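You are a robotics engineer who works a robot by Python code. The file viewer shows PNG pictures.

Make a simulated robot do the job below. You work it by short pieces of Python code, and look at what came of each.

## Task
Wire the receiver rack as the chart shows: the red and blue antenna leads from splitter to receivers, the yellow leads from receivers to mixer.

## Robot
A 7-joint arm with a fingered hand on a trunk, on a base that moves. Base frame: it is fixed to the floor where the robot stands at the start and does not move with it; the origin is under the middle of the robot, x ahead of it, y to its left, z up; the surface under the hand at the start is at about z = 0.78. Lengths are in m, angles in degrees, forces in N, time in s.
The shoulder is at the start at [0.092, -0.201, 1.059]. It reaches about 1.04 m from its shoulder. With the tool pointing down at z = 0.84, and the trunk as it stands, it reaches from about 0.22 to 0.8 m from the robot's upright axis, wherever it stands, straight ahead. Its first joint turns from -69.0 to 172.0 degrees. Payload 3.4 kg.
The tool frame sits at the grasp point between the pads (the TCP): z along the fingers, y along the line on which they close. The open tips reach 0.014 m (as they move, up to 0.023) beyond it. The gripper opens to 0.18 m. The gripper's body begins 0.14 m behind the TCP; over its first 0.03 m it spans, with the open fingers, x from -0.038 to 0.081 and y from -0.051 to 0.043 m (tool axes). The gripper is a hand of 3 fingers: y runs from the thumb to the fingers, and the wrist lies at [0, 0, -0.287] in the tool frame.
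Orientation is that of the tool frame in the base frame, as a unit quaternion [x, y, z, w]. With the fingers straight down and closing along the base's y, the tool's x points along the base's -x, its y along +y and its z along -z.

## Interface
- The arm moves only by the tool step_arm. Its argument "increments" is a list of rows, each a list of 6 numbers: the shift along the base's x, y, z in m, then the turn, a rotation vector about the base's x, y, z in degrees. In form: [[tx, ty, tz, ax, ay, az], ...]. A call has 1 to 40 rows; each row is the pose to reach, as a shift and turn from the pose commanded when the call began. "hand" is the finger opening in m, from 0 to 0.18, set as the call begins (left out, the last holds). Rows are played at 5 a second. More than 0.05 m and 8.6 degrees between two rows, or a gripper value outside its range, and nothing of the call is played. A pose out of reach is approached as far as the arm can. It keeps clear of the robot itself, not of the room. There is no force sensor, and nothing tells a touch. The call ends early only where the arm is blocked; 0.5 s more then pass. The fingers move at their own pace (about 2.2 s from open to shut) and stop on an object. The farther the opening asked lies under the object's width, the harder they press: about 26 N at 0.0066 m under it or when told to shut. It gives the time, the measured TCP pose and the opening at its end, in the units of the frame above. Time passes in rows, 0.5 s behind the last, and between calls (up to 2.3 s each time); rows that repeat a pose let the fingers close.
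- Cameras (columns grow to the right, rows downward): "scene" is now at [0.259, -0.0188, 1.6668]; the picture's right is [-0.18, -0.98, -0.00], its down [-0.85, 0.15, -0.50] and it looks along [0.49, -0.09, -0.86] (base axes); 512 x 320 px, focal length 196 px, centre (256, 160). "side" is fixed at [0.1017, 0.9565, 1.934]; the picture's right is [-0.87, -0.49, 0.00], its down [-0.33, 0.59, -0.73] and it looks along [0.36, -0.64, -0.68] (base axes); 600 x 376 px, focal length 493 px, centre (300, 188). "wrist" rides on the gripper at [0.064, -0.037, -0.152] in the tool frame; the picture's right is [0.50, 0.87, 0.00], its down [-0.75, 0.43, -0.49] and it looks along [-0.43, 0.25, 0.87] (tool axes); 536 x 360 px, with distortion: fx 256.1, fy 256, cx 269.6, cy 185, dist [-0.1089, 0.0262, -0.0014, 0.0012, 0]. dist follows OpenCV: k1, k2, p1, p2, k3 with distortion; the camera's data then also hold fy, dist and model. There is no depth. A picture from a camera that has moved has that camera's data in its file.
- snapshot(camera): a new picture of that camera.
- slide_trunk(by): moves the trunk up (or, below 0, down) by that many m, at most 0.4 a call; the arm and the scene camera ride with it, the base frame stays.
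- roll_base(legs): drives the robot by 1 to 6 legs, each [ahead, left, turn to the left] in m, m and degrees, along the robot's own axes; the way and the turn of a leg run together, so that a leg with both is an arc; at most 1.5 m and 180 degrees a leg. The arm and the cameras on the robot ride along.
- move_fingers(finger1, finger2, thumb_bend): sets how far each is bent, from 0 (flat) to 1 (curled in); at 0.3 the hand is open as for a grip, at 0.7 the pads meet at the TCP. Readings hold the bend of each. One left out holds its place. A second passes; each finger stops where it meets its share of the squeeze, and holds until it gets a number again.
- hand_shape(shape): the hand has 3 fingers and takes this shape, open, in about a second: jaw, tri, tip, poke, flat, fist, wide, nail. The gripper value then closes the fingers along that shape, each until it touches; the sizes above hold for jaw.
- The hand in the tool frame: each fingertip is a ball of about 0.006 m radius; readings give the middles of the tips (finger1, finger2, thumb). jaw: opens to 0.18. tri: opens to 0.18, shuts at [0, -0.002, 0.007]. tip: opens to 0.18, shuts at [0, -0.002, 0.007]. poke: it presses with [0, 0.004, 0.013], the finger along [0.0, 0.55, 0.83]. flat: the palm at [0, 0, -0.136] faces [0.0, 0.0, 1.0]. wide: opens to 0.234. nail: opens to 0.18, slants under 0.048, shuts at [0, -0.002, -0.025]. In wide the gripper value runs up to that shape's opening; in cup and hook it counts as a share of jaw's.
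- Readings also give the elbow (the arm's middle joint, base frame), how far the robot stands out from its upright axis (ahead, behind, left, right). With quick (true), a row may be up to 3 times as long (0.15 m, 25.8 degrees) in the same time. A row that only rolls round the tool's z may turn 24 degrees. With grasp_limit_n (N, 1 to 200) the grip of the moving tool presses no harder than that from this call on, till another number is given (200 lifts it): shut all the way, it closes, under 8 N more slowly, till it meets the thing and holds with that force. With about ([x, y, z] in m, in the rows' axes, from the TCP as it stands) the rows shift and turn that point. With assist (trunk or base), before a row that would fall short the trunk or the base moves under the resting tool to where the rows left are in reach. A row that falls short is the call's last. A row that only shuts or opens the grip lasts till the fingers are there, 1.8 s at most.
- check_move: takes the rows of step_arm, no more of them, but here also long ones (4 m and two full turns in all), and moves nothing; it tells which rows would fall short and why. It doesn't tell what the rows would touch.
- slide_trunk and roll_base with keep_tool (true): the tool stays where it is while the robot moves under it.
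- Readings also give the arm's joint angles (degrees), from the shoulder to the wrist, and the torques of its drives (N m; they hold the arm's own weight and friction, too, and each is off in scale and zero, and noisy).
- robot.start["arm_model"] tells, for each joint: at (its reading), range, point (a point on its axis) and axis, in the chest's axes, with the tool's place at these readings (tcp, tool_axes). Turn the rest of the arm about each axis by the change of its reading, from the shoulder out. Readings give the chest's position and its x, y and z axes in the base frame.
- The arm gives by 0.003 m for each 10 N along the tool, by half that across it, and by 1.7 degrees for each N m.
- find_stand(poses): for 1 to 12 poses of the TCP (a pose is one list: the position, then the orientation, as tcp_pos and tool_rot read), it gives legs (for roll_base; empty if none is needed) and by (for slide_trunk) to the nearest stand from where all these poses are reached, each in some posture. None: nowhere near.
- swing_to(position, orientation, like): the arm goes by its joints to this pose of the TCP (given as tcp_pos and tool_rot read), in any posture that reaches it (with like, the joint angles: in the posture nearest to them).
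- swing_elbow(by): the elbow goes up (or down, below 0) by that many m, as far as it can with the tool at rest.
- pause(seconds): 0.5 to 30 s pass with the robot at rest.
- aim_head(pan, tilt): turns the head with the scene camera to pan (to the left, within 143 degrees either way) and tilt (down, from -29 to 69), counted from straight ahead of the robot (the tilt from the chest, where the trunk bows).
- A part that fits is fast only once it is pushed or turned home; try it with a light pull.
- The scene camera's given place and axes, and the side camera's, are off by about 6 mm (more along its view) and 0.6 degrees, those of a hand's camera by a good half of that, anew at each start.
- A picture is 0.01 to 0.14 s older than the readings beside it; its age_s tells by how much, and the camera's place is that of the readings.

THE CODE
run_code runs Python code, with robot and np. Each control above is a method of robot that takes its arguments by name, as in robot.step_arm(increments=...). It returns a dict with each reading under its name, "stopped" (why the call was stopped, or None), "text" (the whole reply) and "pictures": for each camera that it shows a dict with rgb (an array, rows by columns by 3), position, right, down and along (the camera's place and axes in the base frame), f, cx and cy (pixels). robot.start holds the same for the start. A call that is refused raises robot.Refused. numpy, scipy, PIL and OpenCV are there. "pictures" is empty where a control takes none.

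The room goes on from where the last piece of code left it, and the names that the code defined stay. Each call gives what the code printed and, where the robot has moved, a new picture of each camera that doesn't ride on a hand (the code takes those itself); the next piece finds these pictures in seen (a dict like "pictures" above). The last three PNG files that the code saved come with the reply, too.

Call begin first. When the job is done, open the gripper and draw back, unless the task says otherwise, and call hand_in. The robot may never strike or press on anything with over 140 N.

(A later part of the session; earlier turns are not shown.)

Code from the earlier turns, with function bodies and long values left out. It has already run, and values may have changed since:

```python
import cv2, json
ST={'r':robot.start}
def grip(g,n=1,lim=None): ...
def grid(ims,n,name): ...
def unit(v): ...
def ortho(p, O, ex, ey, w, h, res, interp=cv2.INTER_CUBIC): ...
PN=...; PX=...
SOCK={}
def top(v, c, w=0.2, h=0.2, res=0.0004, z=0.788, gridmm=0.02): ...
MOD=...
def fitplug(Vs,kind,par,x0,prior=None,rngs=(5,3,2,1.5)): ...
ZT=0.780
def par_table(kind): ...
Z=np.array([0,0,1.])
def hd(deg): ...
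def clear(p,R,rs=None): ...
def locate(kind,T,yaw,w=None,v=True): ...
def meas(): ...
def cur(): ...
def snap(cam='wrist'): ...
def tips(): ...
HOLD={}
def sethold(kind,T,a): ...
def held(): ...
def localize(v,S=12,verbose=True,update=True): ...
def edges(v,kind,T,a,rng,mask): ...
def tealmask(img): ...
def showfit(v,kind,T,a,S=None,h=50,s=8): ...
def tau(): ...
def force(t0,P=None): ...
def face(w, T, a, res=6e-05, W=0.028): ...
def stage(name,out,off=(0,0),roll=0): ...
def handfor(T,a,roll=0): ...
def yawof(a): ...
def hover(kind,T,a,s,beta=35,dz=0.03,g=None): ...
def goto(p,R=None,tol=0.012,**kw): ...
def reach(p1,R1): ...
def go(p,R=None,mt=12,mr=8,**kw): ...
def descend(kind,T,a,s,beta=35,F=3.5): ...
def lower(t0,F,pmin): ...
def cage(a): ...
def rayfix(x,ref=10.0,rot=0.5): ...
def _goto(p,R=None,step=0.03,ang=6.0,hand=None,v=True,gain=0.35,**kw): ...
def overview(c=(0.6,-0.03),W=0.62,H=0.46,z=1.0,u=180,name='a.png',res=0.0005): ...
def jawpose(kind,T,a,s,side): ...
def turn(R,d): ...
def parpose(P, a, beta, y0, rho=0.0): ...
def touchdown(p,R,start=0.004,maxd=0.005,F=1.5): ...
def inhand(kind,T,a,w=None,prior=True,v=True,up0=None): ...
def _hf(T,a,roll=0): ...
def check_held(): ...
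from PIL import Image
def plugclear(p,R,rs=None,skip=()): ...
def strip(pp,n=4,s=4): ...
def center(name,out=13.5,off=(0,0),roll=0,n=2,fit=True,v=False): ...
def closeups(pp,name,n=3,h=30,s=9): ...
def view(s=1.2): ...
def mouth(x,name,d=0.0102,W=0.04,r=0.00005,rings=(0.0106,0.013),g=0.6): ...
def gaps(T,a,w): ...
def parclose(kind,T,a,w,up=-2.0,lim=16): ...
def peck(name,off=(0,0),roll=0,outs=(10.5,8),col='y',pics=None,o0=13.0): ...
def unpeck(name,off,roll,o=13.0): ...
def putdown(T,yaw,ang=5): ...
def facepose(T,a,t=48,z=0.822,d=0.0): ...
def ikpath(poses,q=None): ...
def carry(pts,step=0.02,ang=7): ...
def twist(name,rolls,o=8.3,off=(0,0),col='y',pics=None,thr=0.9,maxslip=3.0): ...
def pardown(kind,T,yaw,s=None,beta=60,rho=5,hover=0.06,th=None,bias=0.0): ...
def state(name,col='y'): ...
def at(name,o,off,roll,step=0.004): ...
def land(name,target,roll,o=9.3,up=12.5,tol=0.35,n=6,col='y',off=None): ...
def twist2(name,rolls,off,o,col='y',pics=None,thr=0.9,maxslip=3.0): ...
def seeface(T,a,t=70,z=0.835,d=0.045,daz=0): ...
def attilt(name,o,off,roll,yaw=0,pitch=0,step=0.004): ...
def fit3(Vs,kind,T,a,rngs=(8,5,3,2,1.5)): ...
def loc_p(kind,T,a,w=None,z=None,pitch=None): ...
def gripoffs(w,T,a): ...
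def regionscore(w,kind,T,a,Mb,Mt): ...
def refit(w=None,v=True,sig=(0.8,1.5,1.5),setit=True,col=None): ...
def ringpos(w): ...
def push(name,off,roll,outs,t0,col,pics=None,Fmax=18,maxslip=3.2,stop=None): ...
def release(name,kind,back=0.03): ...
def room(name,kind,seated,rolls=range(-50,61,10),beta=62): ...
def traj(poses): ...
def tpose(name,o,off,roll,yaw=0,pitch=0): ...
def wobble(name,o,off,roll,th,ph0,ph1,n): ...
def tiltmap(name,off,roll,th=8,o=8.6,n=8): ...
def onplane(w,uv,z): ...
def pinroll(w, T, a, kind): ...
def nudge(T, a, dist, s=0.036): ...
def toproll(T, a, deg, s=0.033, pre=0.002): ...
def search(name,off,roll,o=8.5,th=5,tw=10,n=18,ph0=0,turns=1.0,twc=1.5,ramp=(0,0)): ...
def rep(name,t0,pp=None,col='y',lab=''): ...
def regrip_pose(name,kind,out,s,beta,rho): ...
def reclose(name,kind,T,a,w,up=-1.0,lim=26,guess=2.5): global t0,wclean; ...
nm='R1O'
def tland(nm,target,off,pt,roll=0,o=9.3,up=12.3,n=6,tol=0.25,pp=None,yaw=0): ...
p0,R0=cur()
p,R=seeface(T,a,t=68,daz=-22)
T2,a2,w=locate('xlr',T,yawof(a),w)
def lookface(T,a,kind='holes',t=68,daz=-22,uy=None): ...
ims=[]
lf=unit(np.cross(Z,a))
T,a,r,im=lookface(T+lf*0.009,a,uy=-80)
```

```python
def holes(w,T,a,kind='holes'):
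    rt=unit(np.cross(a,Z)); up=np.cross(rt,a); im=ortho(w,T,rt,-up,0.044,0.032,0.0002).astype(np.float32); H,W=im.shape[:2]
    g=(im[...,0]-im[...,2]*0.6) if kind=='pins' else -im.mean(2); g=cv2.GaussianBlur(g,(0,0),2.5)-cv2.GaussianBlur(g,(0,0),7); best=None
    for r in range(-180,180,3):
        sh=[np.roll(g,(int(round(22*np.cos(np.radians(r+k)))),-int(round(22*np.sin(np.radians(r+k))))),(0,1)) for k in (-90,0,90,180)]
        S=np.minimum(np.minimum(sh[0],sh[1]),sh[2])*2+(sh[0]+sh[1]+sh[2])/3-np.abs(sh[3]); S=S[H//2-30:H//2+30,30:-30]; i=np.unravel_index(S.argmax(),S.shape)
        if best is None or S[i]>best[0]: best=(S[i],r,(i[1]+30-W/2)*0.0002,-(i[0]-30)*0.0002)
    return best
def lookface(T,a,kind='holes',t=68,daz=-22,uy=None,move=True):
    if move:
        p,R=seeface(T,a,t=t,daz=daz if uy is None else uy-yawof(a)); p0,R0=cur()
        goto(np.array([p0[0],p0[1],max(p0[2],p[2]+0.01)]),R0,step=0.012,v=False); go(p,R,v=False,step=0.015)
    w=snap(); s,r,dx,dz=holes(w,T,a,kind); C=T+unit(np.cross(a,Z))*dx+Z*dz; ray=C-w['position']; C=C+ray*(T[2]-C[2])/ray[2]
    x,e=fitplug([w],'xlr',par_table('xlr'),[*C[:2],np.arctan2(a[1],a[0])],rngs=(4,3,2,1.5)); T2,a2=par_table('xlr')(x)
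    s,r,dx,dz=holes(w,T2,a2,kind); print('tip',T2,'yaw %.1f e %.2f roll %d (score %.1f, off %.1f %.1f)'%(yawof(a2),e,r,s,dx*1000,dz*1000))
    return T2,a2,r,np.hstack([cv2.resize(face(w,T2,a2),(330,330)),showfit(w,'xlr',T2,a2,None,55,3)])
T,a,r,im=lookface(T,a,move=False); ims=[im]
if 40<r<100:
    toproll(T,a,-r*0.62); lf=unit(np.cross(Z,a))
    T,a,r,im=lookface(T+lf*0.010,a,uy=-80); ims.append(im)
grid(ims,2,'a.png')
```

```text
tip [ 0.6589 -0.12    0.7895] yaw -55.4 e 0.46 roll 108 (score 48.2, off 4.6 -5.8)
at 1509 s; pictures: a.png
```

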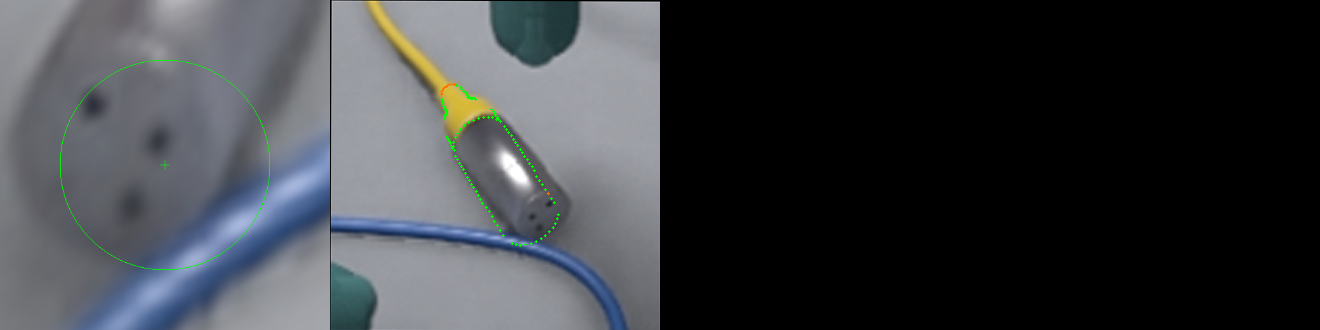

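```python
def holes(w,T,a,kind='holes'):
    rt=unit(np.cross(a,Z)); up=np.cross(rt,a); im=ortho(w,T,rt,-up,0.044,0.032,0.0002).astype(np.float32); H,W=im.shape[:2]
    g=(im[...,0]-im[...,2]*0.6) if kind=='pins' else -im.mean(2); g=cv2.GaussianBlur(g,(0,0),2.5); 
    ring=np.zeros((21,21),np.uint8); cv2.circle(ring,(10,10),9,1,1); g=g-cv2.dilate(g,ring)
    best=None
    for r in range(-180,180,3):
        sh=[np.roll(g,(int(round(22*np.cos(np.radians(r+k)))),-int(round(22*np.sin(np.radians(r+k))))),(0,1)) for k in (-90,0,90)]
        S=np.minimum(np.minimum(sh[0],sh[1]),sh[2])+(sh[0]+sh[1]+sh[2])/3; S=S[H//2-30:H//2+30,30:-30]; i=np.unravel_index(S.argmax(),S.shape)
        if best is None or S[i]>best[0]: best=(S[i],r,(i[1]+30-W/2)*0.0002,-(i[0]-30)*0.0002)
    return best
T,a,r,im=lookface(T,a,move=False); ims=[im]
if 40<r<100:
    toproll(T,a,-r*0.62); lf=unit(np.cross(Z,a))
    T,a,r,im=lookface(T+lf*0.010,a,uy=-80); ims.append(im)
grid(ims,2,'a.png')
```

```text
tip [ 0.6624 -0.1166  0.7895] yaw -50.9 e 0.18 roll 69 (score 24.7, off -0.2 -0.2)
finger 2 {'table': (np.float64(17.9), 22), 'rack': (np.float64(129.3), 28), 'chart': np.float64(277.9)}
[-0.2 -0.3 -0.9]
[ 0.2  0.1 -3.1]
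tip [ 0.6656 -0.1166  0.7895] yaw -49.8 e 0.18 roll 54 (score 28.1, off -0.4 -0.4)
at 1521 s; pictures: scene, side, a.png
```

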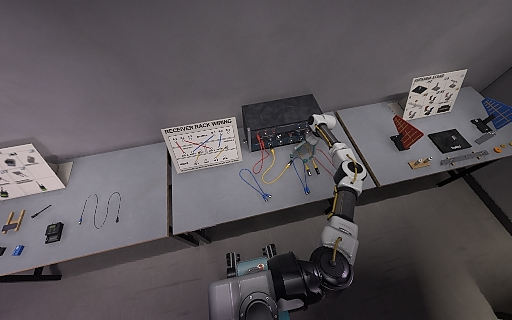

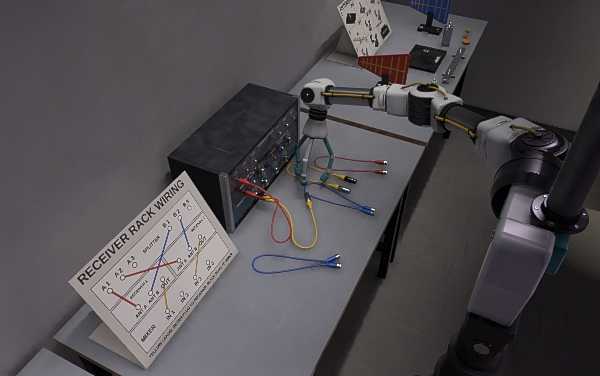

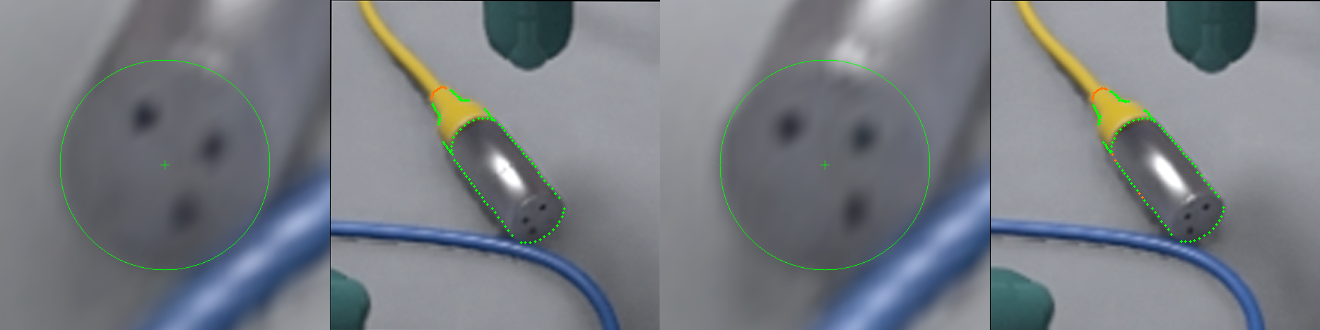

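```python
ims=[]
for i in range(2):
    toproll(T,a,-r*0.85,pre=0.003); lf=unit(np.cross(Z,a))
    T,a,r,im=lookface(T+lf*np.radians(r)*0.0095,a,uy=-80); ims.append(im)
    if abs(r)<14: break
grid(ims,2,'a.png')
```

```text
finger 2 {'table': (np.float64(16.4), 0), 'rack': (np.float64(127.3), 28), 'chart': np.float64(277.2)}
[-0.4 -0.8 -3.9]
[-0.6  1.  -4.9]
tip [ 0.672  -0.1126  0.7895] yaw -48.1 e 0.24 roll 12 (score 28.7, off -0.4 -0.6)
at 1534 s; pictures: scene, side, a.png
```

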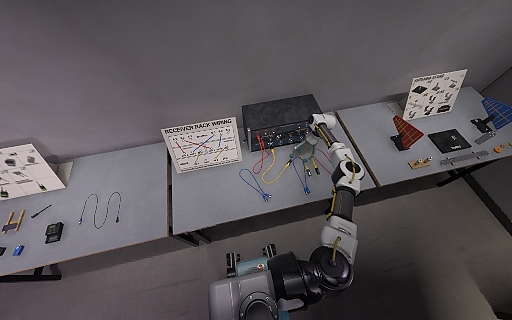

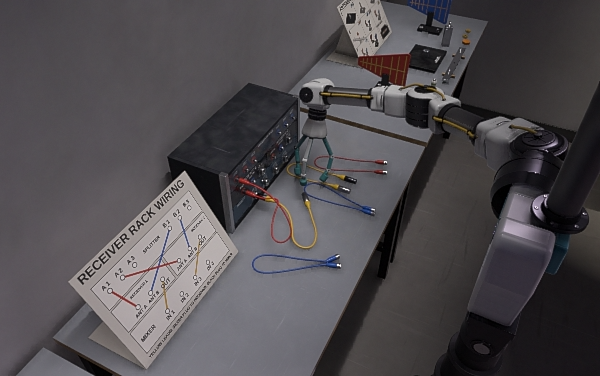

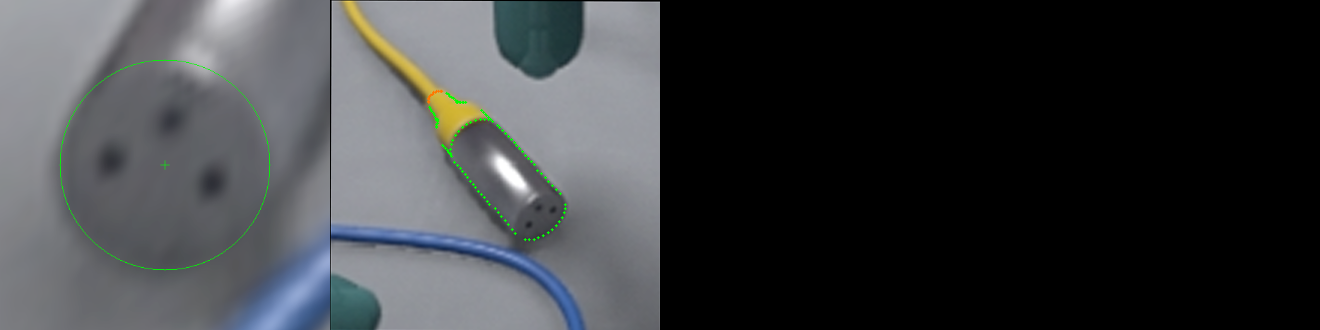

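```python
p0,R0=cur(); goto(p0+Z*0.06,R0,step=0.015,v=False); keyroll=12
T,a,w=pardown('xlr',T,yawof(a),s=0.031,beta=60,hover=0.07,th=0.582)
Image.fromarray(showfit(w,'xlr',T,a,None,70,5)).save('a.png')
```

```text
bend [0.7, 0.7, 0.58] tips mm [[5.6, 3.3, 7.3], [-5.9, 3.0, 7.8], [-0.2, -32.8, 7.0]] gap 0.0216 
xlr tip [ 0.6732 -0.1125  0.7895] yaw -48.3 e 0.25
xlr tip [ 0.6731 -0.1121  0.7895] yaw -48.5 e 0.28
touch at dz -1.0 F -2.7 [False False  True] [[5.6, 3.3, 7.3], [-5.9, 3.0, 7.8], [0.2, -33.6, 7.7]]
xlr tip [ 0.673  -0.1121  0.7895] yaw -48.7 e 0.25
tips rel. plug (s,right,up): [[35.6, -18.3, -1.0], [25.4, -17.5, 4.3], [30.6, 20.1, -1.5]]
at 1551 s; pictures: scene, side, a.png
```

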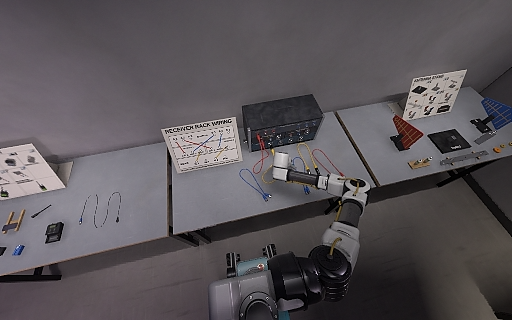

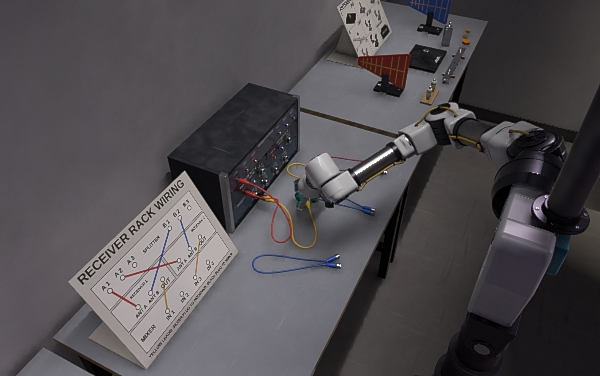

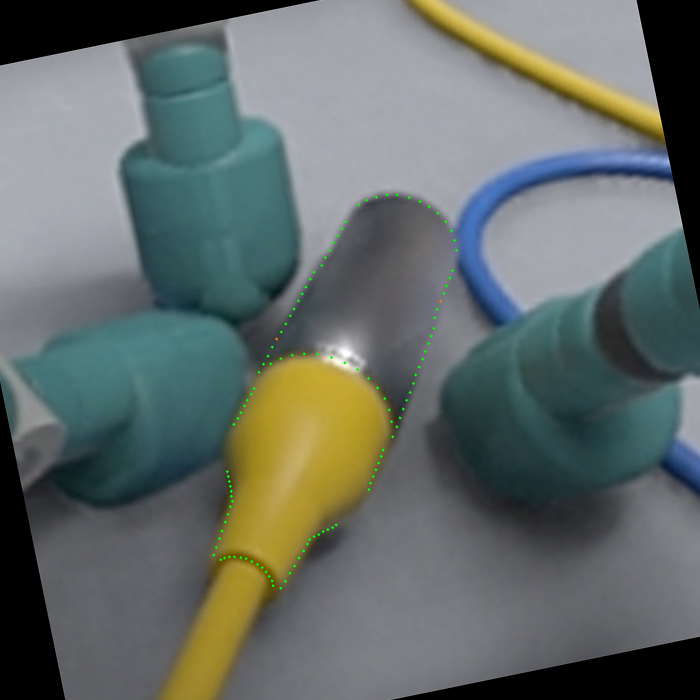

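```python
def parclose2(kind,T,a,w,up=0.0,lim=18):
    g=gaps(T,a,w); rt=unit(np.cross(a,Z)); tt=np.array(ST['r']['fingertips'])*1000
    want=-(MOD[kind]['R']+2.3)-(tt[:2,1].mean()-0.4)
    dl=want-g[:2,1].mean(); dz=-up-(g[:2,2].mean()+g[2,2])/2
    print('shift right %.1f up %.1f'%(dl,dz)); p,R=cur(); goto(p+rt*dl/1000+Z*np.clip(dz,-2.2,3)/1000,R,gain=0.35,v=False)
    T,a,w=locate(kind,T,yawof(a)); gaps(T,a,w)
    grip(0.0,5,lim=lim); print(tips()); HOLD['kind']=kind; HOLD['up0']=up
    T2,a2,w2=locate(kind,T,yawof(a)); print('moved right %.1f'%((T2-a2*0.03-T+a*0.03)@rt*1000)); gaps(T2,a2,w2)
    sethold(kind,T2,a2); HOLD['u']=cur()[1].inv().apply(Z); print('hold table',(HOLD['T']*1000).round(1),HOLD['a'].round(3),'offs',gripoffs(w2,T2,a2).round(1))
    p,R=cur(); goto(p+Z*0.015,R,step=0.005,v=False)
    return refit(sig=(0.5,0.25,0.4))
T,a,w=parclose2('xlr',T,a,w,up=0.0)
a1=showfit(w,'xlr',T,a,None,60,5)
carry([((0.635,-0.06,0.84),-25),((0.66,-0.06,0.889),3)])
roll=-12
w=stage(nm,28,(0,0),roll); T,a,w=refit(w,sig=(0.5,0.25,0.4))
w=stage(nm,15,(0,0),roll); T,a,w=refit(w,sig=(0.5,0.25,0.4))
a2=showfit(w,'xlr',T,a,SOCK[nm],60,5); grid([a1,a2],2,'a.png'); print(tips())
```

```text
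tips rel. plug (s,right,up): [[35.6, -18.3, -1.0], [25.4, -17.5, 4.3], [30.6, 20.1, -1.5]]
shift right 3.3 up -0.1
xlr tip [ 0.6716 -0.1132  0.7895] yaw -48.4 e 0.21
tips rel. plug (s,right,up): [[35.0, -16.8, -1.3], [24.8, -16.0, 4.0], [30.2, 21.6, -1.8]]
[[3.7, 1.1, 6.2], [-2.9, 1.9, 7.2], [-0.3, -23.3, 6.0]]
xlr tip [ 0.6744 -0.1122  0.7895] yaw -49.1 e 0.25
moved right -3.2
tips rel. plug (s,right,up): [[35.2, -11.2, 0.4], [29.0, -11.9, 2.9], [31.5, 13.2, 0.5]]
hold table [-26.9 -10.6  23.3] [-0.866 -0.013  0.5  ] offs [-0.8 -1.1 31.8]
refit lat -0.7 up -1.1 s 31.8 dyaw 0.0 dpitch 1.6 | edge-vs-region 1.1 [-27.4 -10.6  22.5] [-0.879 -0.011  0.477]
refit lat -0.3 up -1.0 s 31.7 dyaw 0.8 dpitch 4.0 | edge-vs-region 0.2 [-28.4 -11.   20.4] [-0.911 -0.019  0.413]
refit lat -0.3 up -0.9 s 31.8 dyaw -0.1 dpitch 0.2 | edge-vs-region 0.7 [-28.5 -11.   20.3] [-0.912 -0.018  0.41 ]
[[4.0, 2.0, 6.5], [-2.9, 1.9, 7.2], [-0.3, -23.3, 6.0]]
at 1560 s; pictures: scene, side, a.png
```

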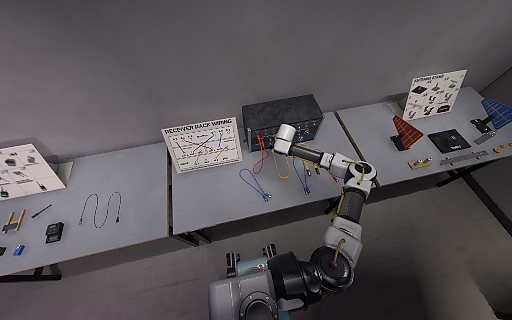

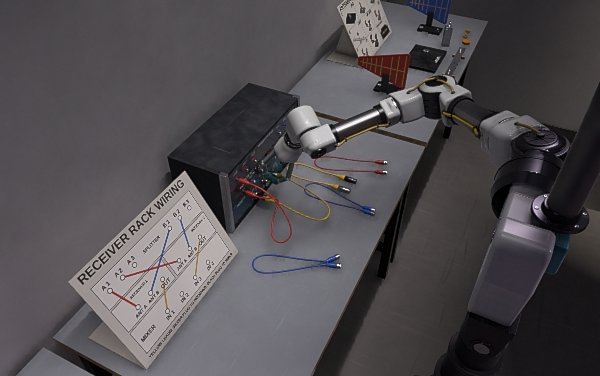

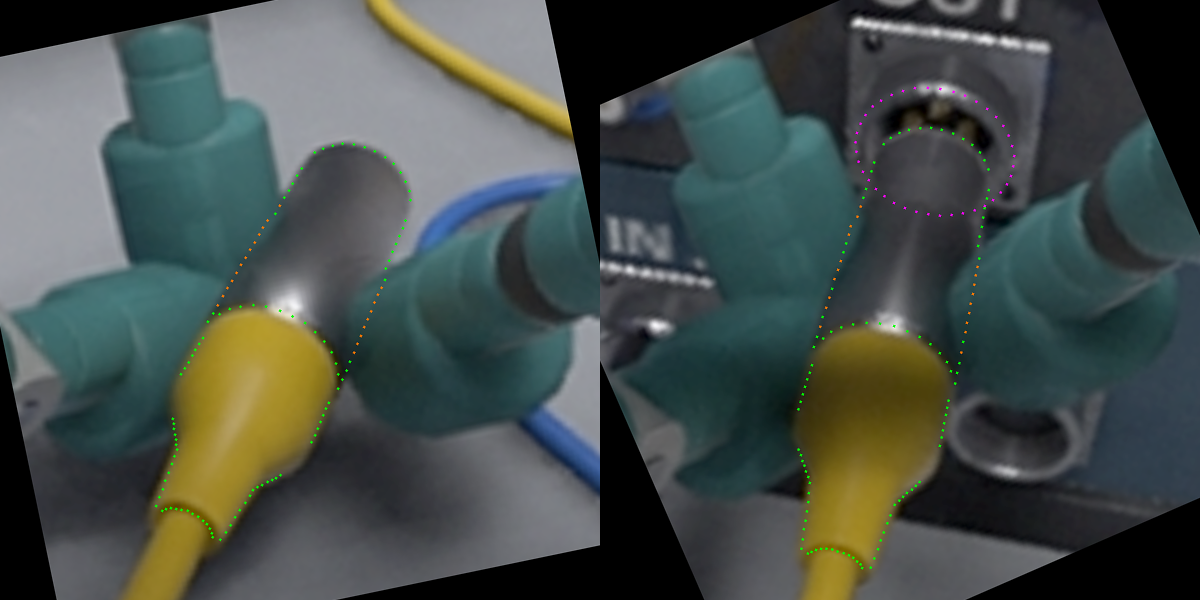

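```python
pt=8
attilt(nm,14.5,(0,0.5),roll,0,pt); w=localize(snap(),verbose=False); attilt(nm,13.5,(0,0.5),roll,0,pt); wclean=localize(snap(),verbose=False); T,a,w=refit(wclean,sig=(0.5,0.15,0.3))
attilt(nm,12.5,(0,0.5),roll,0,pt); t0=tau(); pp=[]
off,h,sl=tland(nm,np.array([0,0.4]),(0,0.4),pt,roll=roll,pp=pp,n=4)
ims=[mouth(x,nm,r=0.0001) for x in pp]; grid(ims,4,'a.png')
```

```text
refit lat -0.5 up -0.9 s 31.7 dyaw -0.4 dpitch 0.6 | edge-vs-region 0.7 [-28.5 -10.6  20. ] [-0.916 -0.01   0.402]
off [0.  0.4] F [ 3.4  0.2 -0.7] hand [10.4  0.4 -0.8] slip [ 0.5 -0.3] out 10.9
off [-0.3  1.2] F [ 1.7  0.3 -0.4] hand [ 9.9 -0.1  0.5] slip [ 0.2 -0.2] out 10.1
at 1564 s; pictures: scene, side, a.png
```

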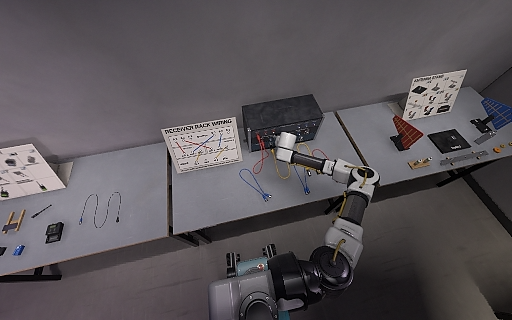

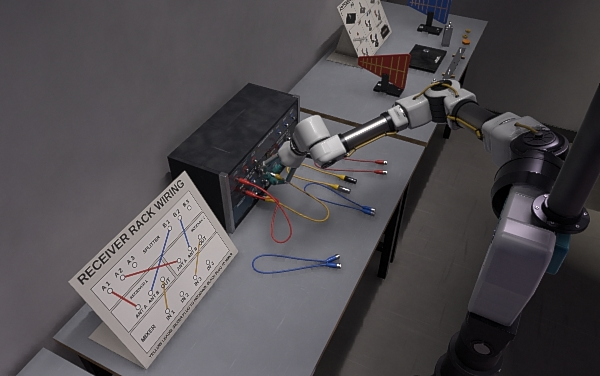

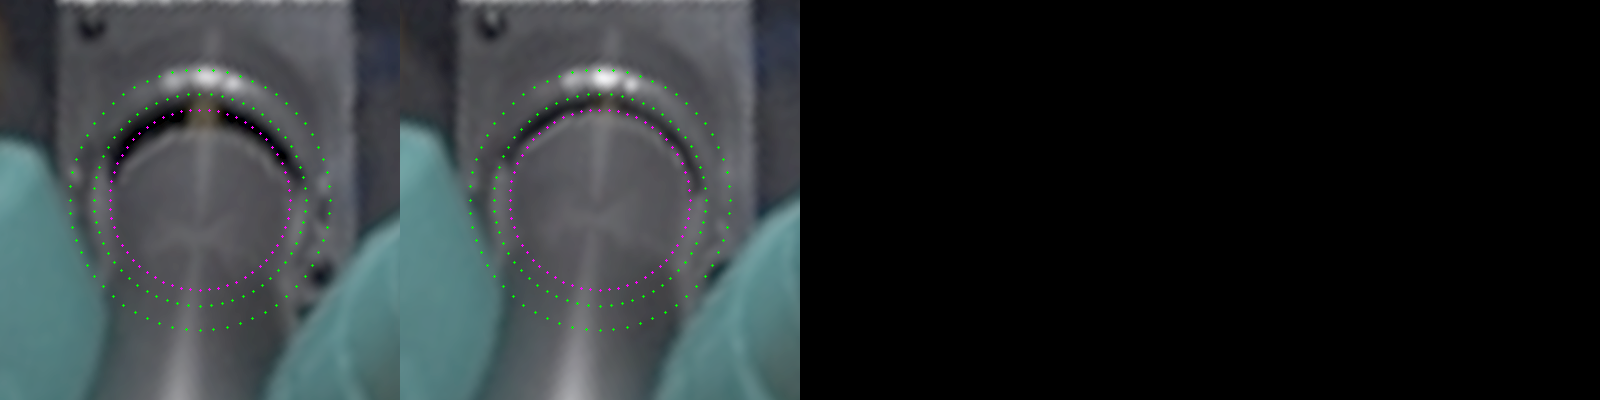

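```python
pp=[]
for p_,dz,o in ((5,0.7,8.6),(2,0.4,8.4),(0,0.2,8.2),(-2,0.1,8)):
    attilt(nm,o,(-0.2,dz),roll,0,p_); h,sl,F=rep(nm,t0,pp,lab='pitch %d'%p_)
    if not np.abs(sl).max()<2.5: break
ims=[mouth(x,nm,r=0.0001) for x in pp]; grid(ims,4,'a.png'); print(tips())
```

```text
pitch 5 F [ 3.   0.6 -0.2] hand [ 9.4 -0.   0.3] slip [ 0.5 -0.1] out 9.9
pitch 2 F [ 3.5  0.9 -0.2] hand [ 9.4  0.1 -0.9] slip [ 1.5 -0.4] out 10.9
pitch 0 F [3.8 0.6 0.2] hand [ 9.3  0.1 -1. ] slip [ 1.7 -0.2] out 11.0
pitch -2 F [ 4.5  1.  -0. ] hand [ 9.4  0.2 -1.5] slip [ 2.2 -0.3] out 11.6
[[4.5, 2.3, 7.4], [-2.9, 1.9, 7.2], [-0.3, -23.3, 6.0]]
at 1567 s; pictures: scene, side, a.png
```

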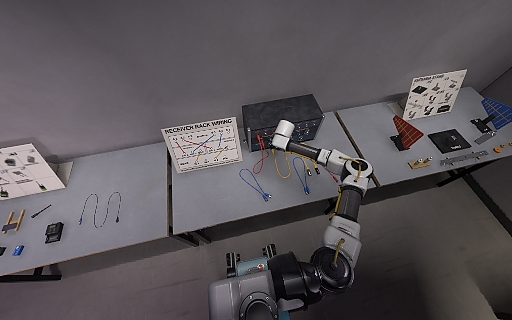

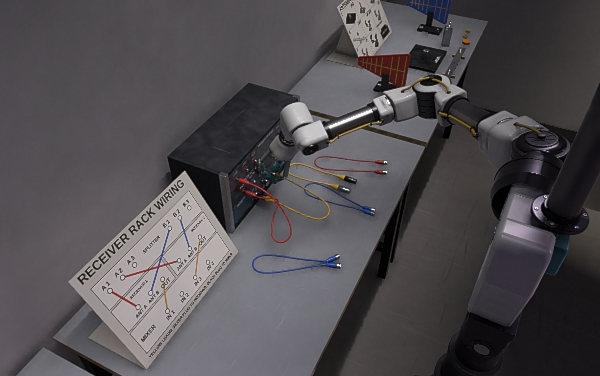

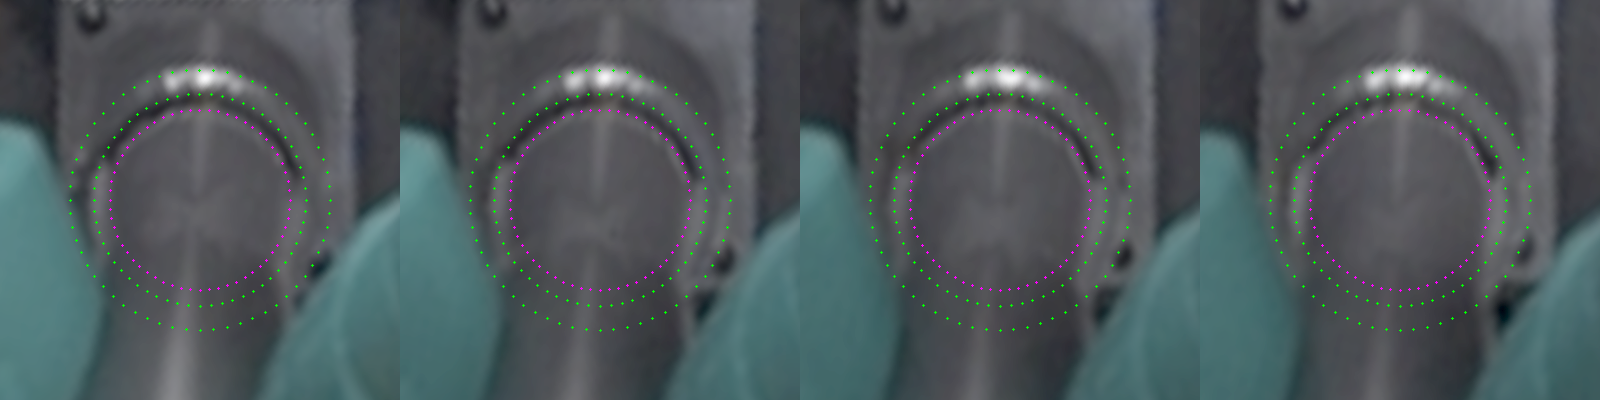

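```python
w=localize(snap(),update=False,verbose=False); T,a,w=refit(w,sig=(0.5,0.2,0.5)); d=T-SOCK[nm]; print(np.array([-d@PN,d@PX,d[2]])*1000,'pitch',np.degrees(np.arcsin(a[2])),'yaw',yawof(a)-yawof(PN)); wclean=w
pp=[]
for r_ in (-12,-5,2,9,16):
    attilt(nm,8.6,(-0.2,0.3),r_,0,0); h,sl,F=rep(nm,t0,pp,lab='roll %d'%r_); roll=r_
    if not np.abs(sl).max()<2.5 or (h[0]+sl[0]<9.1 and F[0]<2): break
ims=[mouth(x,nm,r=0.000125) for x in pp]; grid(ims,5,'a.png'); print(tips())
```

```text
refit lat -0.5 up -0.7 s 31.4 dyaw 0.1 dpitch 3.4 | edge-vs-region 1.5 [-28.9 -10.4  18.2] [-0.938 -0.008  0.346]
[ 9.6761 -0.2673  0.2833] pitch 1.4792358483844907 yaw 0.39497215489076476
roll -12 F [3.2 0.3 0.2] hand [ 9.8 -0.2 -0.8] slip [ 0.4 -0.2] out 10.1
roll -5 F [ 4.2  0.4 -0.6] hand [ 9.7 -0.3 -0.3] slip [ 0.5 -0.2] out 10.2
roll 2 F [ 4.4  0.9 -1.2] hand [ 9.8  0.  -0.5] slip [ 0.6 -0.5] out 10.4
roll 9 F [ 3.2 -0.2 -0.5] hand [ 9.7 -0.5 -0.6] slip [ 0.6 -0.5] out 10.3
roll 16 F [ 4.5  0.  -1.1] hand [ 9.6 -0.1 -0.6] slip [ 0.9 -0.4] out 10.5
[[4.5, 2.3, 7.4], [-2.9, 1.9, 7.2], [-0.3, -23.3, 6.0]]
at 1571 s; pictures: scene, side, a.png
```

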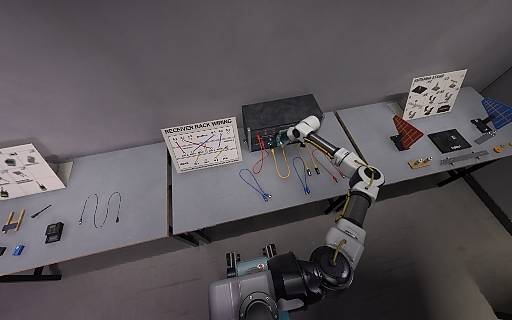

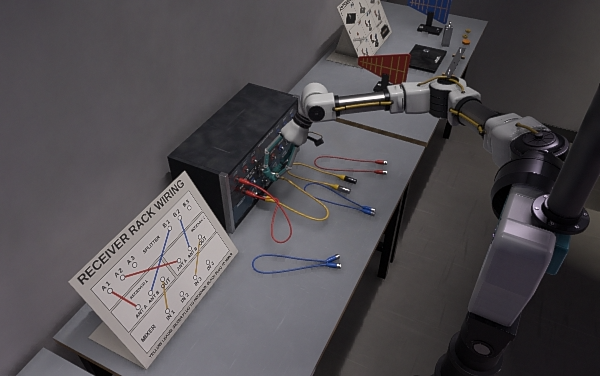

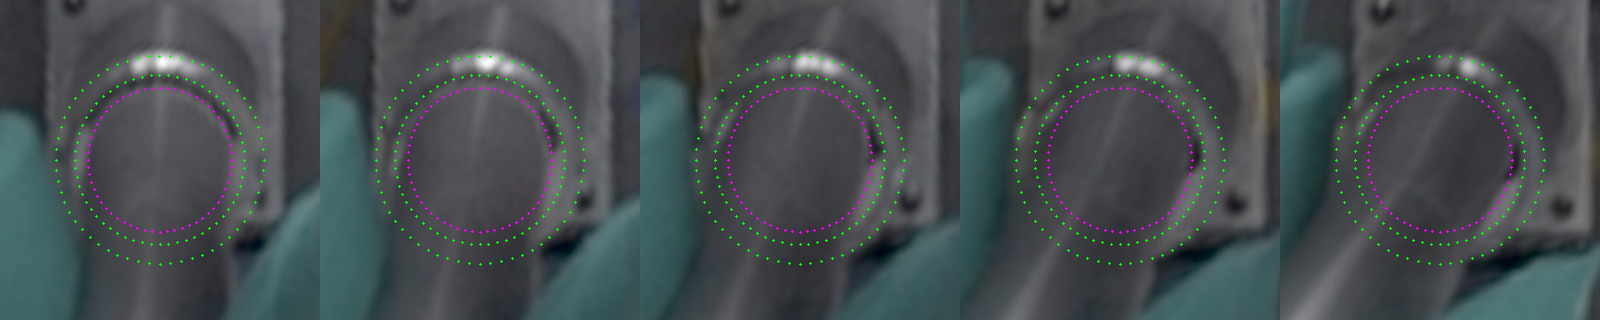

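```python
attilt(nm,13.5,(-0.2,-0.5),roll,0,0); roll=-5; pt=15
attilt(nm,15,(0,0),roll,0,6); w=localize(snap(),verbose=False); T,a,w=refit(w,sig=(0.5,0.2,0.4))
attilt(nm,14.5,(0,1.2),roll,0,pt); w=localize(snap(),verbose=False); T,a,w=refit(w,sig=(0.5,0.2,0.4)); wclean=w; print(tips())
attilt(nm,13,(0,1.2),roll,0,pt); t0=tau(); pp=[]; h,sl,F=rep(nm,t0,pp,lab='13'); off=np.array([0,1.2])-0.7*(h[1:]-[0,1.2])
attilt(nm,11,off,roll,0,pt); h,sl,F=rep(nm,t0,pp,lab='11'); print(off)
a1=showfit(w,'xlr',T,a,SOCK[nm],50,4)
grid([a1]+[mouth(x,nm,r=0.0001) for x in pp],3,'a.png')
```

```text
refit lat -0.7 up -0.7 s 31.0 dyaw -0.4 dpitch 1.6 | edge-vs-region 0.4 [-29.1 -10.3  17.3] [-0.948  0.002  0.32 ]
refit lat -0.6 up -0.7 s 30.9 dyaw 0.1 dpitch -0.4 | edge-vs-region 1.6 [-28.9 -10.4  17.5] [-0.945 -0.     0.326]
[[3.8, 0.6, 7.5], [-2.9, 1.9, 7.2], [-0.3, -23.3, 6.0]]
13 F [0. 0. 0.] hand [13.5  0.5  0.7] slip [ 0. -0.] out 13.5
11 F [-0.8 -0.1  0.8] hand [11.1  0.8  1.4] slip [ 0.2 -0.2] out 11.3
[-0.3186  1.5578]
at 1577 s; pictures: scene, side, a.png
```

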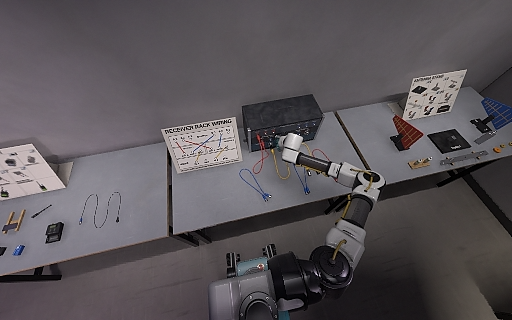

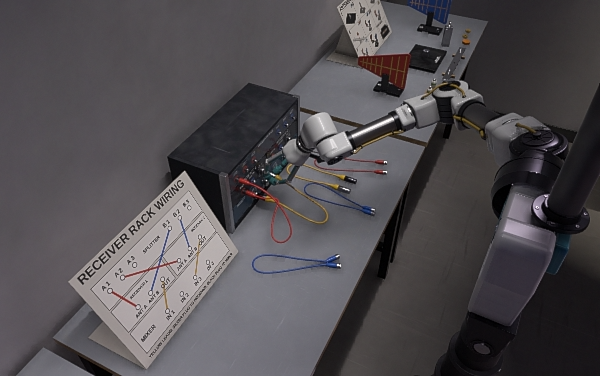

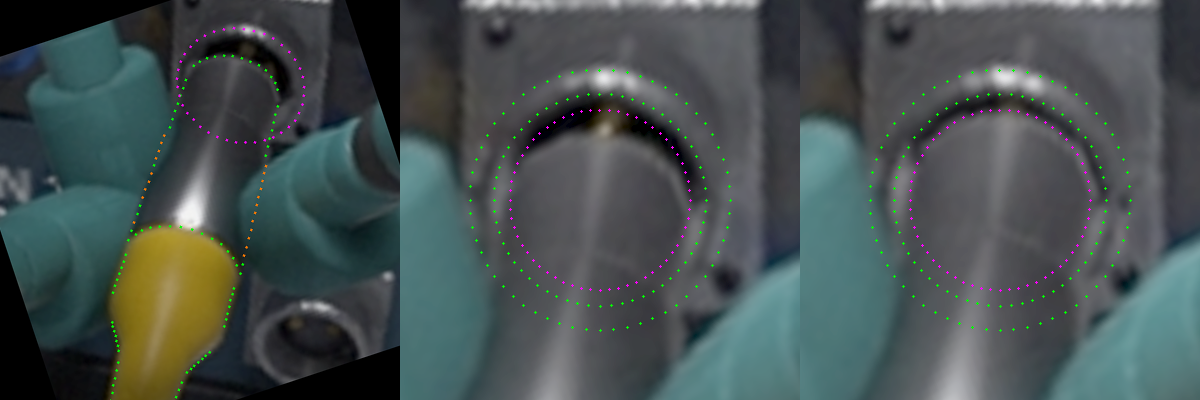

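```python
pp=[]
for o,dx,dz in ((10.8,-0.8,0.3),(10.8,-0.6,-0.8),(10.6,-0.5,-1.6),(9.3,-0.5,-1.6),(8.3,-0.5,-1.6)):
    attilt(nm,o,(dx,dz),roll,0,pt); h,sl,F=rep(nm,t0,pp,lab='o %.1f dz %.1f'%(o,dz))
    if not np.abs(sl).max()<2.5 or F[0]>3: break
grid([mouth(x,nm,r=0.000125) for x in pp],5,'a.png')
```

```text
o 10.8 dz 0.3 F [ 2.9  0.5 -0.9] hand [10.6  0.8 -0. ] slip [ 0.9 -0.5] out 11.5
o 10.8 dz -0.8 F [0.2 0.1 1. ] hand [10.6  0.8 -0.1] slip [ 1.  -0.4] out 11.6
o 10.6 dz -1.6 F [ 1.2 -0.  -0.8] hand [10.5  0.6 -1.4] slip [ 1.2 -0.7] out 11.7
o 9.3 dz -1.6 F [ 1.7  0.6 -0. ] hand [10.2  0.6 -1.9] slip [ 1.5 -0.9] out 11.6
o 8.3 dz -1.6 F [2.  0.3 0.2] hand [ 8.9  0.9 -1.6] slip [ 1.8 -1.2] out 10.7
at 1580 s; pictures: scene, side, a.png
```

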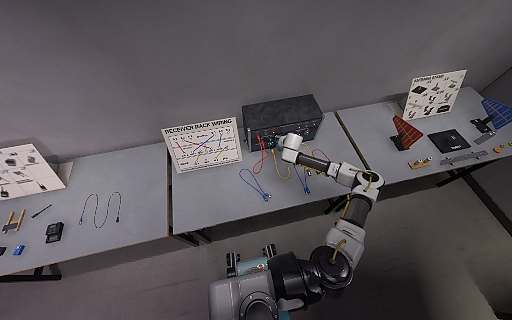

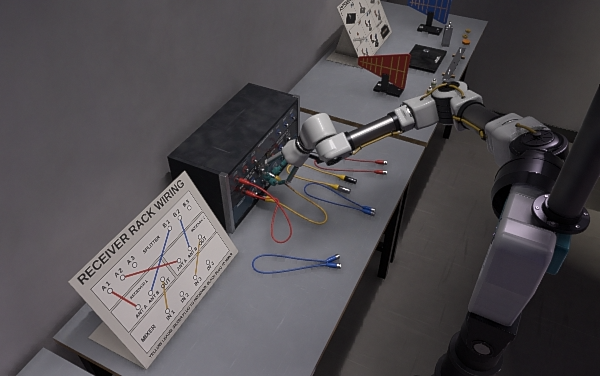

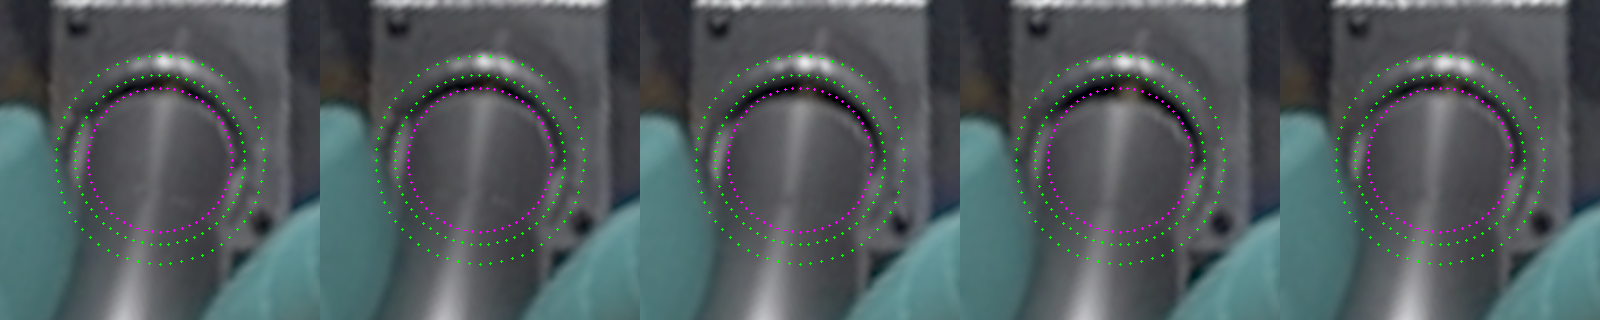

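```python
def rfs(nm,lab=''):
    global wclean
    w=localize(snap(),update=False,verbose=False,S=20); T,a,w=refit(w,sig=(0.5,0.2,0.4),v=False); d=T-SOCK[nm]; wclean=w
    F=force(t0,held()[0]); o=np.array([-d@PN,d@PX,d[2]])*1000; pt=np.degrees(np.arcsin(a[2])); yw=yawof(a)-yawof(PN)
    print(lab,'tip',o.round(1),'pitch %.1f yaw %.1f'%(pt,yw),'F',F.round(1),'grip',gripoffs(w,T,a).round(1),'beta %.0f'%np.degrees(np.arccos(HOLD['a'][2])))
    return o,pt,yw,F,w
pp=[]; o,p_,yw,F,w=rfs(nm,'now'); pp.append(w)
for pn in (13,9,6):
    attilt(nm,o[0]-1.2,(-0.6,-0.6),roll,0,pn); o,p_,yw,F,w=rfs(nm,'cmd pitch %d'%pn); pp.append(w)
grid([mouth(x,nm,r=0.000125) for x in pp],5,'a.png')
```

```text
now tip [10.3 -0.2  1.8] pitch 21.8 yaw 1.5 F [2.  0.3 0.2] grip [-0.8 -0.5 30.6] beta 78
cmd pitch 13 tip [10.2 -0.2  1.4] pitch 17.4 yaw 0.6 F [2.6 1.3 0.5] grip [-0.9 -0.3 30.6] beta 82
cmd pitch 9 tip [10.  -0.2  1. ] pitch 13.1 yaw 0.3 F [1.2 0.7 1.9] grip [-0.6 -0.7 30.8] beta 86
cmd pitch 6 tip [10.5 -0.3  3.5] pitch 10.5 yaw 5.8 F [ 4.  -1.7  0. ] grip [-0.5 -0.7 31.9] beta 89
at 1583 s; pictures: scene, side, a.png
```

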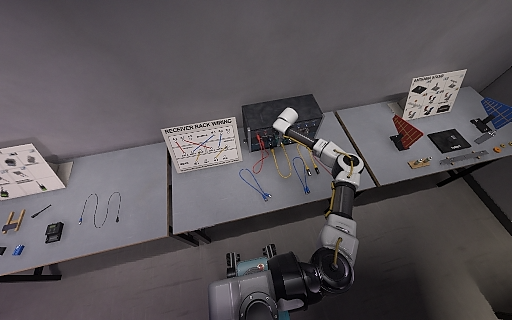

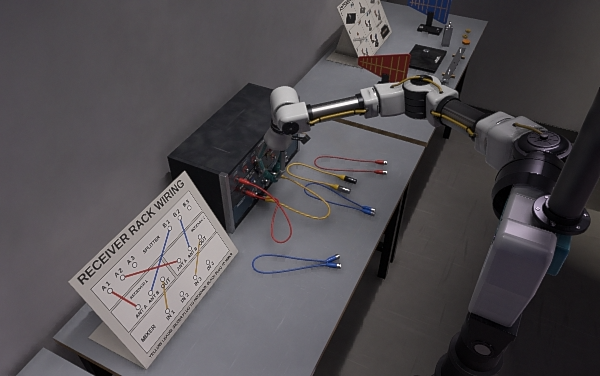

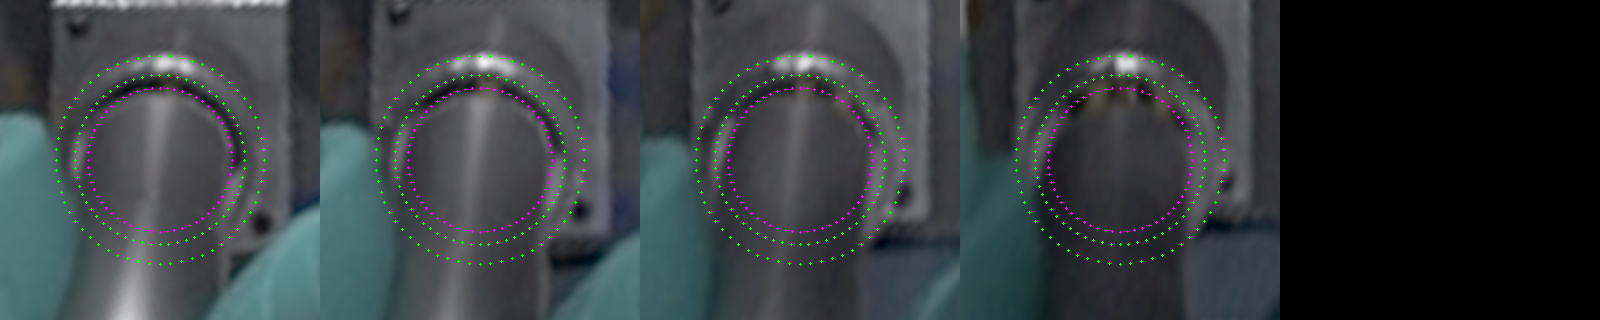

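```python
print(clear(*meas()),clear(*cur()),tips())
Image.fromarray(view(1.5)).save('b.png')
p,R=cur(); goto(p-PN*0.012,R,step=0.004,v=False)
w=localize(snap(),verbose=False); T,a,w=refit(w,sig=(0.5,0.4,0.6)); print(np.degrees(np.arcsin(a[2])),(T-SOCK[nm])*1000)
Image.fromarray(showfit(w,'xlr',T,a,SOCK[nm],70,5)).save('a.png')
```

```text
{'table': (np.float64(99.5), 1), 'rack': (np.float64(1.5), 17), 'chart': np.float64(222.2)} {'table': (np.float64(97.3), 1), 'rack': (np.float64(-0.6), 17), 'chart': np.float64(218.4)} [[6.3, 0.6, 7.9], [-0.2, 2.1, 6.5], [-0.3, -23.3, 6.0]]
refit lat -0.7 up -0.8 s 31.5 dyaw 2.3 dpitch -10.5 | edge-vs-region 3.0 [-29.2  -8.5  13.6] [-0.977  0.099  0.189]
-0.8153865584212212 [-19.872   -0.7631  -4.7142]
at 1584 s; pictures: scene, side, b.png, a.png
```

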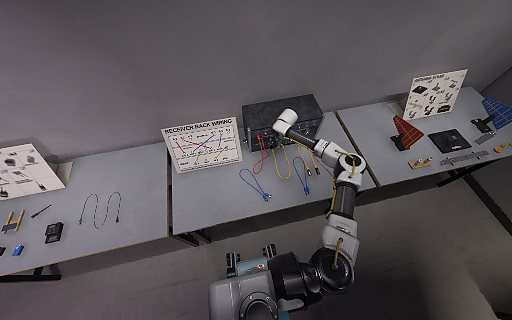

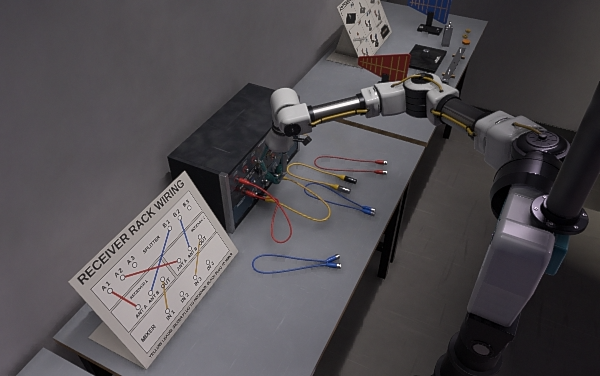

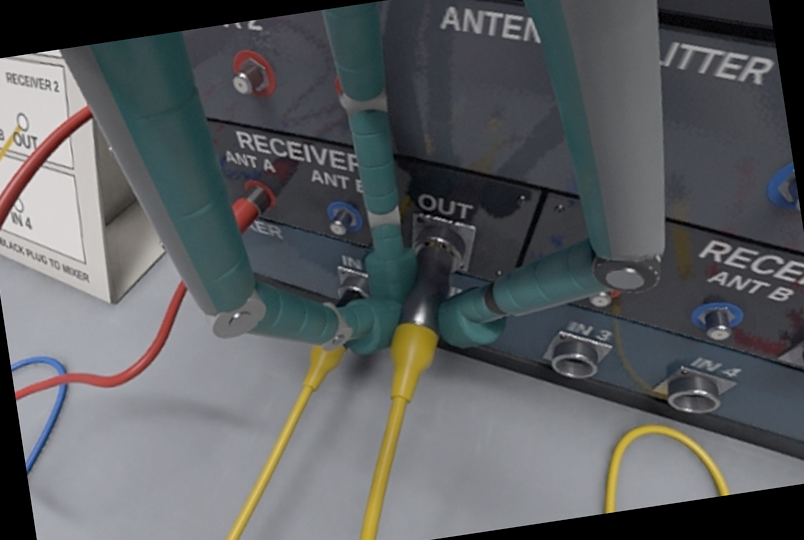

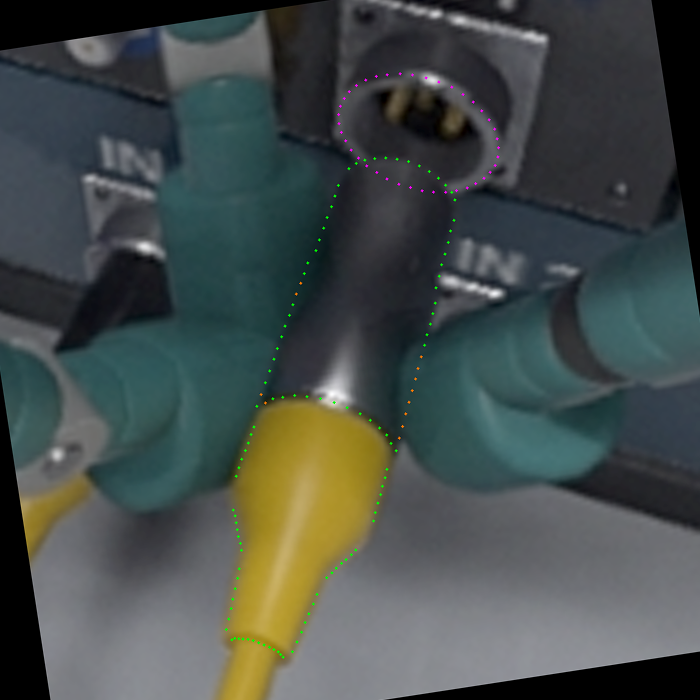

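```python
def attilt(name,o,off,roll,yaw=0,pitch=0,step=0.004):
    p,R=tpose(name,o,off,roll,yaw,pitch); c=clear(p,R)['rack'][0]; pc=plugclear(p,R,skip=(name,)); m=min([v[0] for v in pc.values()]+[99])
    if c<-1.5+ (0 if o<1 else 4) or m<1: raise Exception('clearance rack %.1f plugs %s'%(c,pc))
    return goto(p,R,step=step,ang=4,v=False,gain=0.0)
def gpoint():
    tp=np.array(ST['r']['fingertips']); mid=((tp[0]+tp[1])/2+tp[2])/2; s=(HOLD['T']-mid)@HOLD['a']; return HOLD['T']-HOLD['a']*s,s
def flatten(xy,yaw,beta=54):
    G,s=gpoint(); b=np.radians(beta); an=np.array([-np.sin(b),0,np.cos(b)]); old=dict(HOLD)
    HOLD['a']=an; HOLD['T']=G+an*s; zz=ZT+MOD[HOLD['kind']]['R']/1000
    p,R=handfor(np.array([xy[0],xy[1],zz]),hd(yaw)); print(clear(p,R))
    go(p+Z*0.03,R,v=False,step=0.012); goto(p+Z*0.008,R,step=0.004,v=False); t=tau()
    for dz in (0.003,0.0015,0.0005,-0.0003,-0.001):
        goto(p+Z*dz,R,step=0.002,v=False,gain=0); f=force(t)[2]; print('dz',dz*1000,'F %.1f'%f)
        if f<-3.5: break
    T,a,w=locate(HOLD['kind'],xy,yaw); gaps(T,a,w); sethold(HOLD['kind'],T,a); print('hold table',(HOLD['T']*1000).round(1),HOLD['a'].round(3),gripoffs(w,T,a).round(1),tips())
    im=showfit(w,HOLD['kind'],T,a,None,60,5)
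    goto(cur()[0]+Z*0.015,R,step=0.004,v=False); T,a,w=refit(sig=(0.5,0.25,0.4)); print('beta %.0f'%np.degrees(np.arccos(HOLD['a'][2])),tips())
    return [im,showfit(w,HOLD['kind'],T,a,None,60,5)]
p,R=cur(); goto(p-PN*0.03,R,step=0.01,v=False)
carry([((0.645,-0.06,0.85),3)])
ims=flatten((0.72,-0.062),2); grid(ims,2,'a.png')
```

```text
{'table': (np.float64(-1.3), 1), 'rack': (np.float64(91.5), 13), 'chart': np.float64(245.2)}
dz 3.0 F -0.2
dz 1.5 F -1.6
dz 0.5 F -2.0
dz -0.3 F -2.1
dz -1.0 F -0.5
xlr tip [ 0.7174 -0.061   0.7895] yaw 4.3 e 0.53
tips rel. plug (s,right,up): [[30.1, -12.1, -1.3], [25.7, -12.0, 1.5], [29.0, 12.5, -0.6]]
hold table [-22.4 -10.4  23.9] [-0.806  0.04   0.59 ] [-0.2  0.2 28.4] [[3.7, 0.4, 7.7], [-1.5, 0.7, 8.1], [0.3, -24.0, 6.7]]
refit lat -0.2 up 0.5 s 29.7 dyaw 0.5 dpitch 10.0 | edge-vs-region 2.4 [-25.9 -10.2  19.8] [-0.895  0.046  0.443]
beta 64 [[4.9, -0.3, 7.7], [-2.2, 1.4, 7.3], [0.3, -24.0, 6.7]]
at 1594 s; pictures: scene, side, a.png
```

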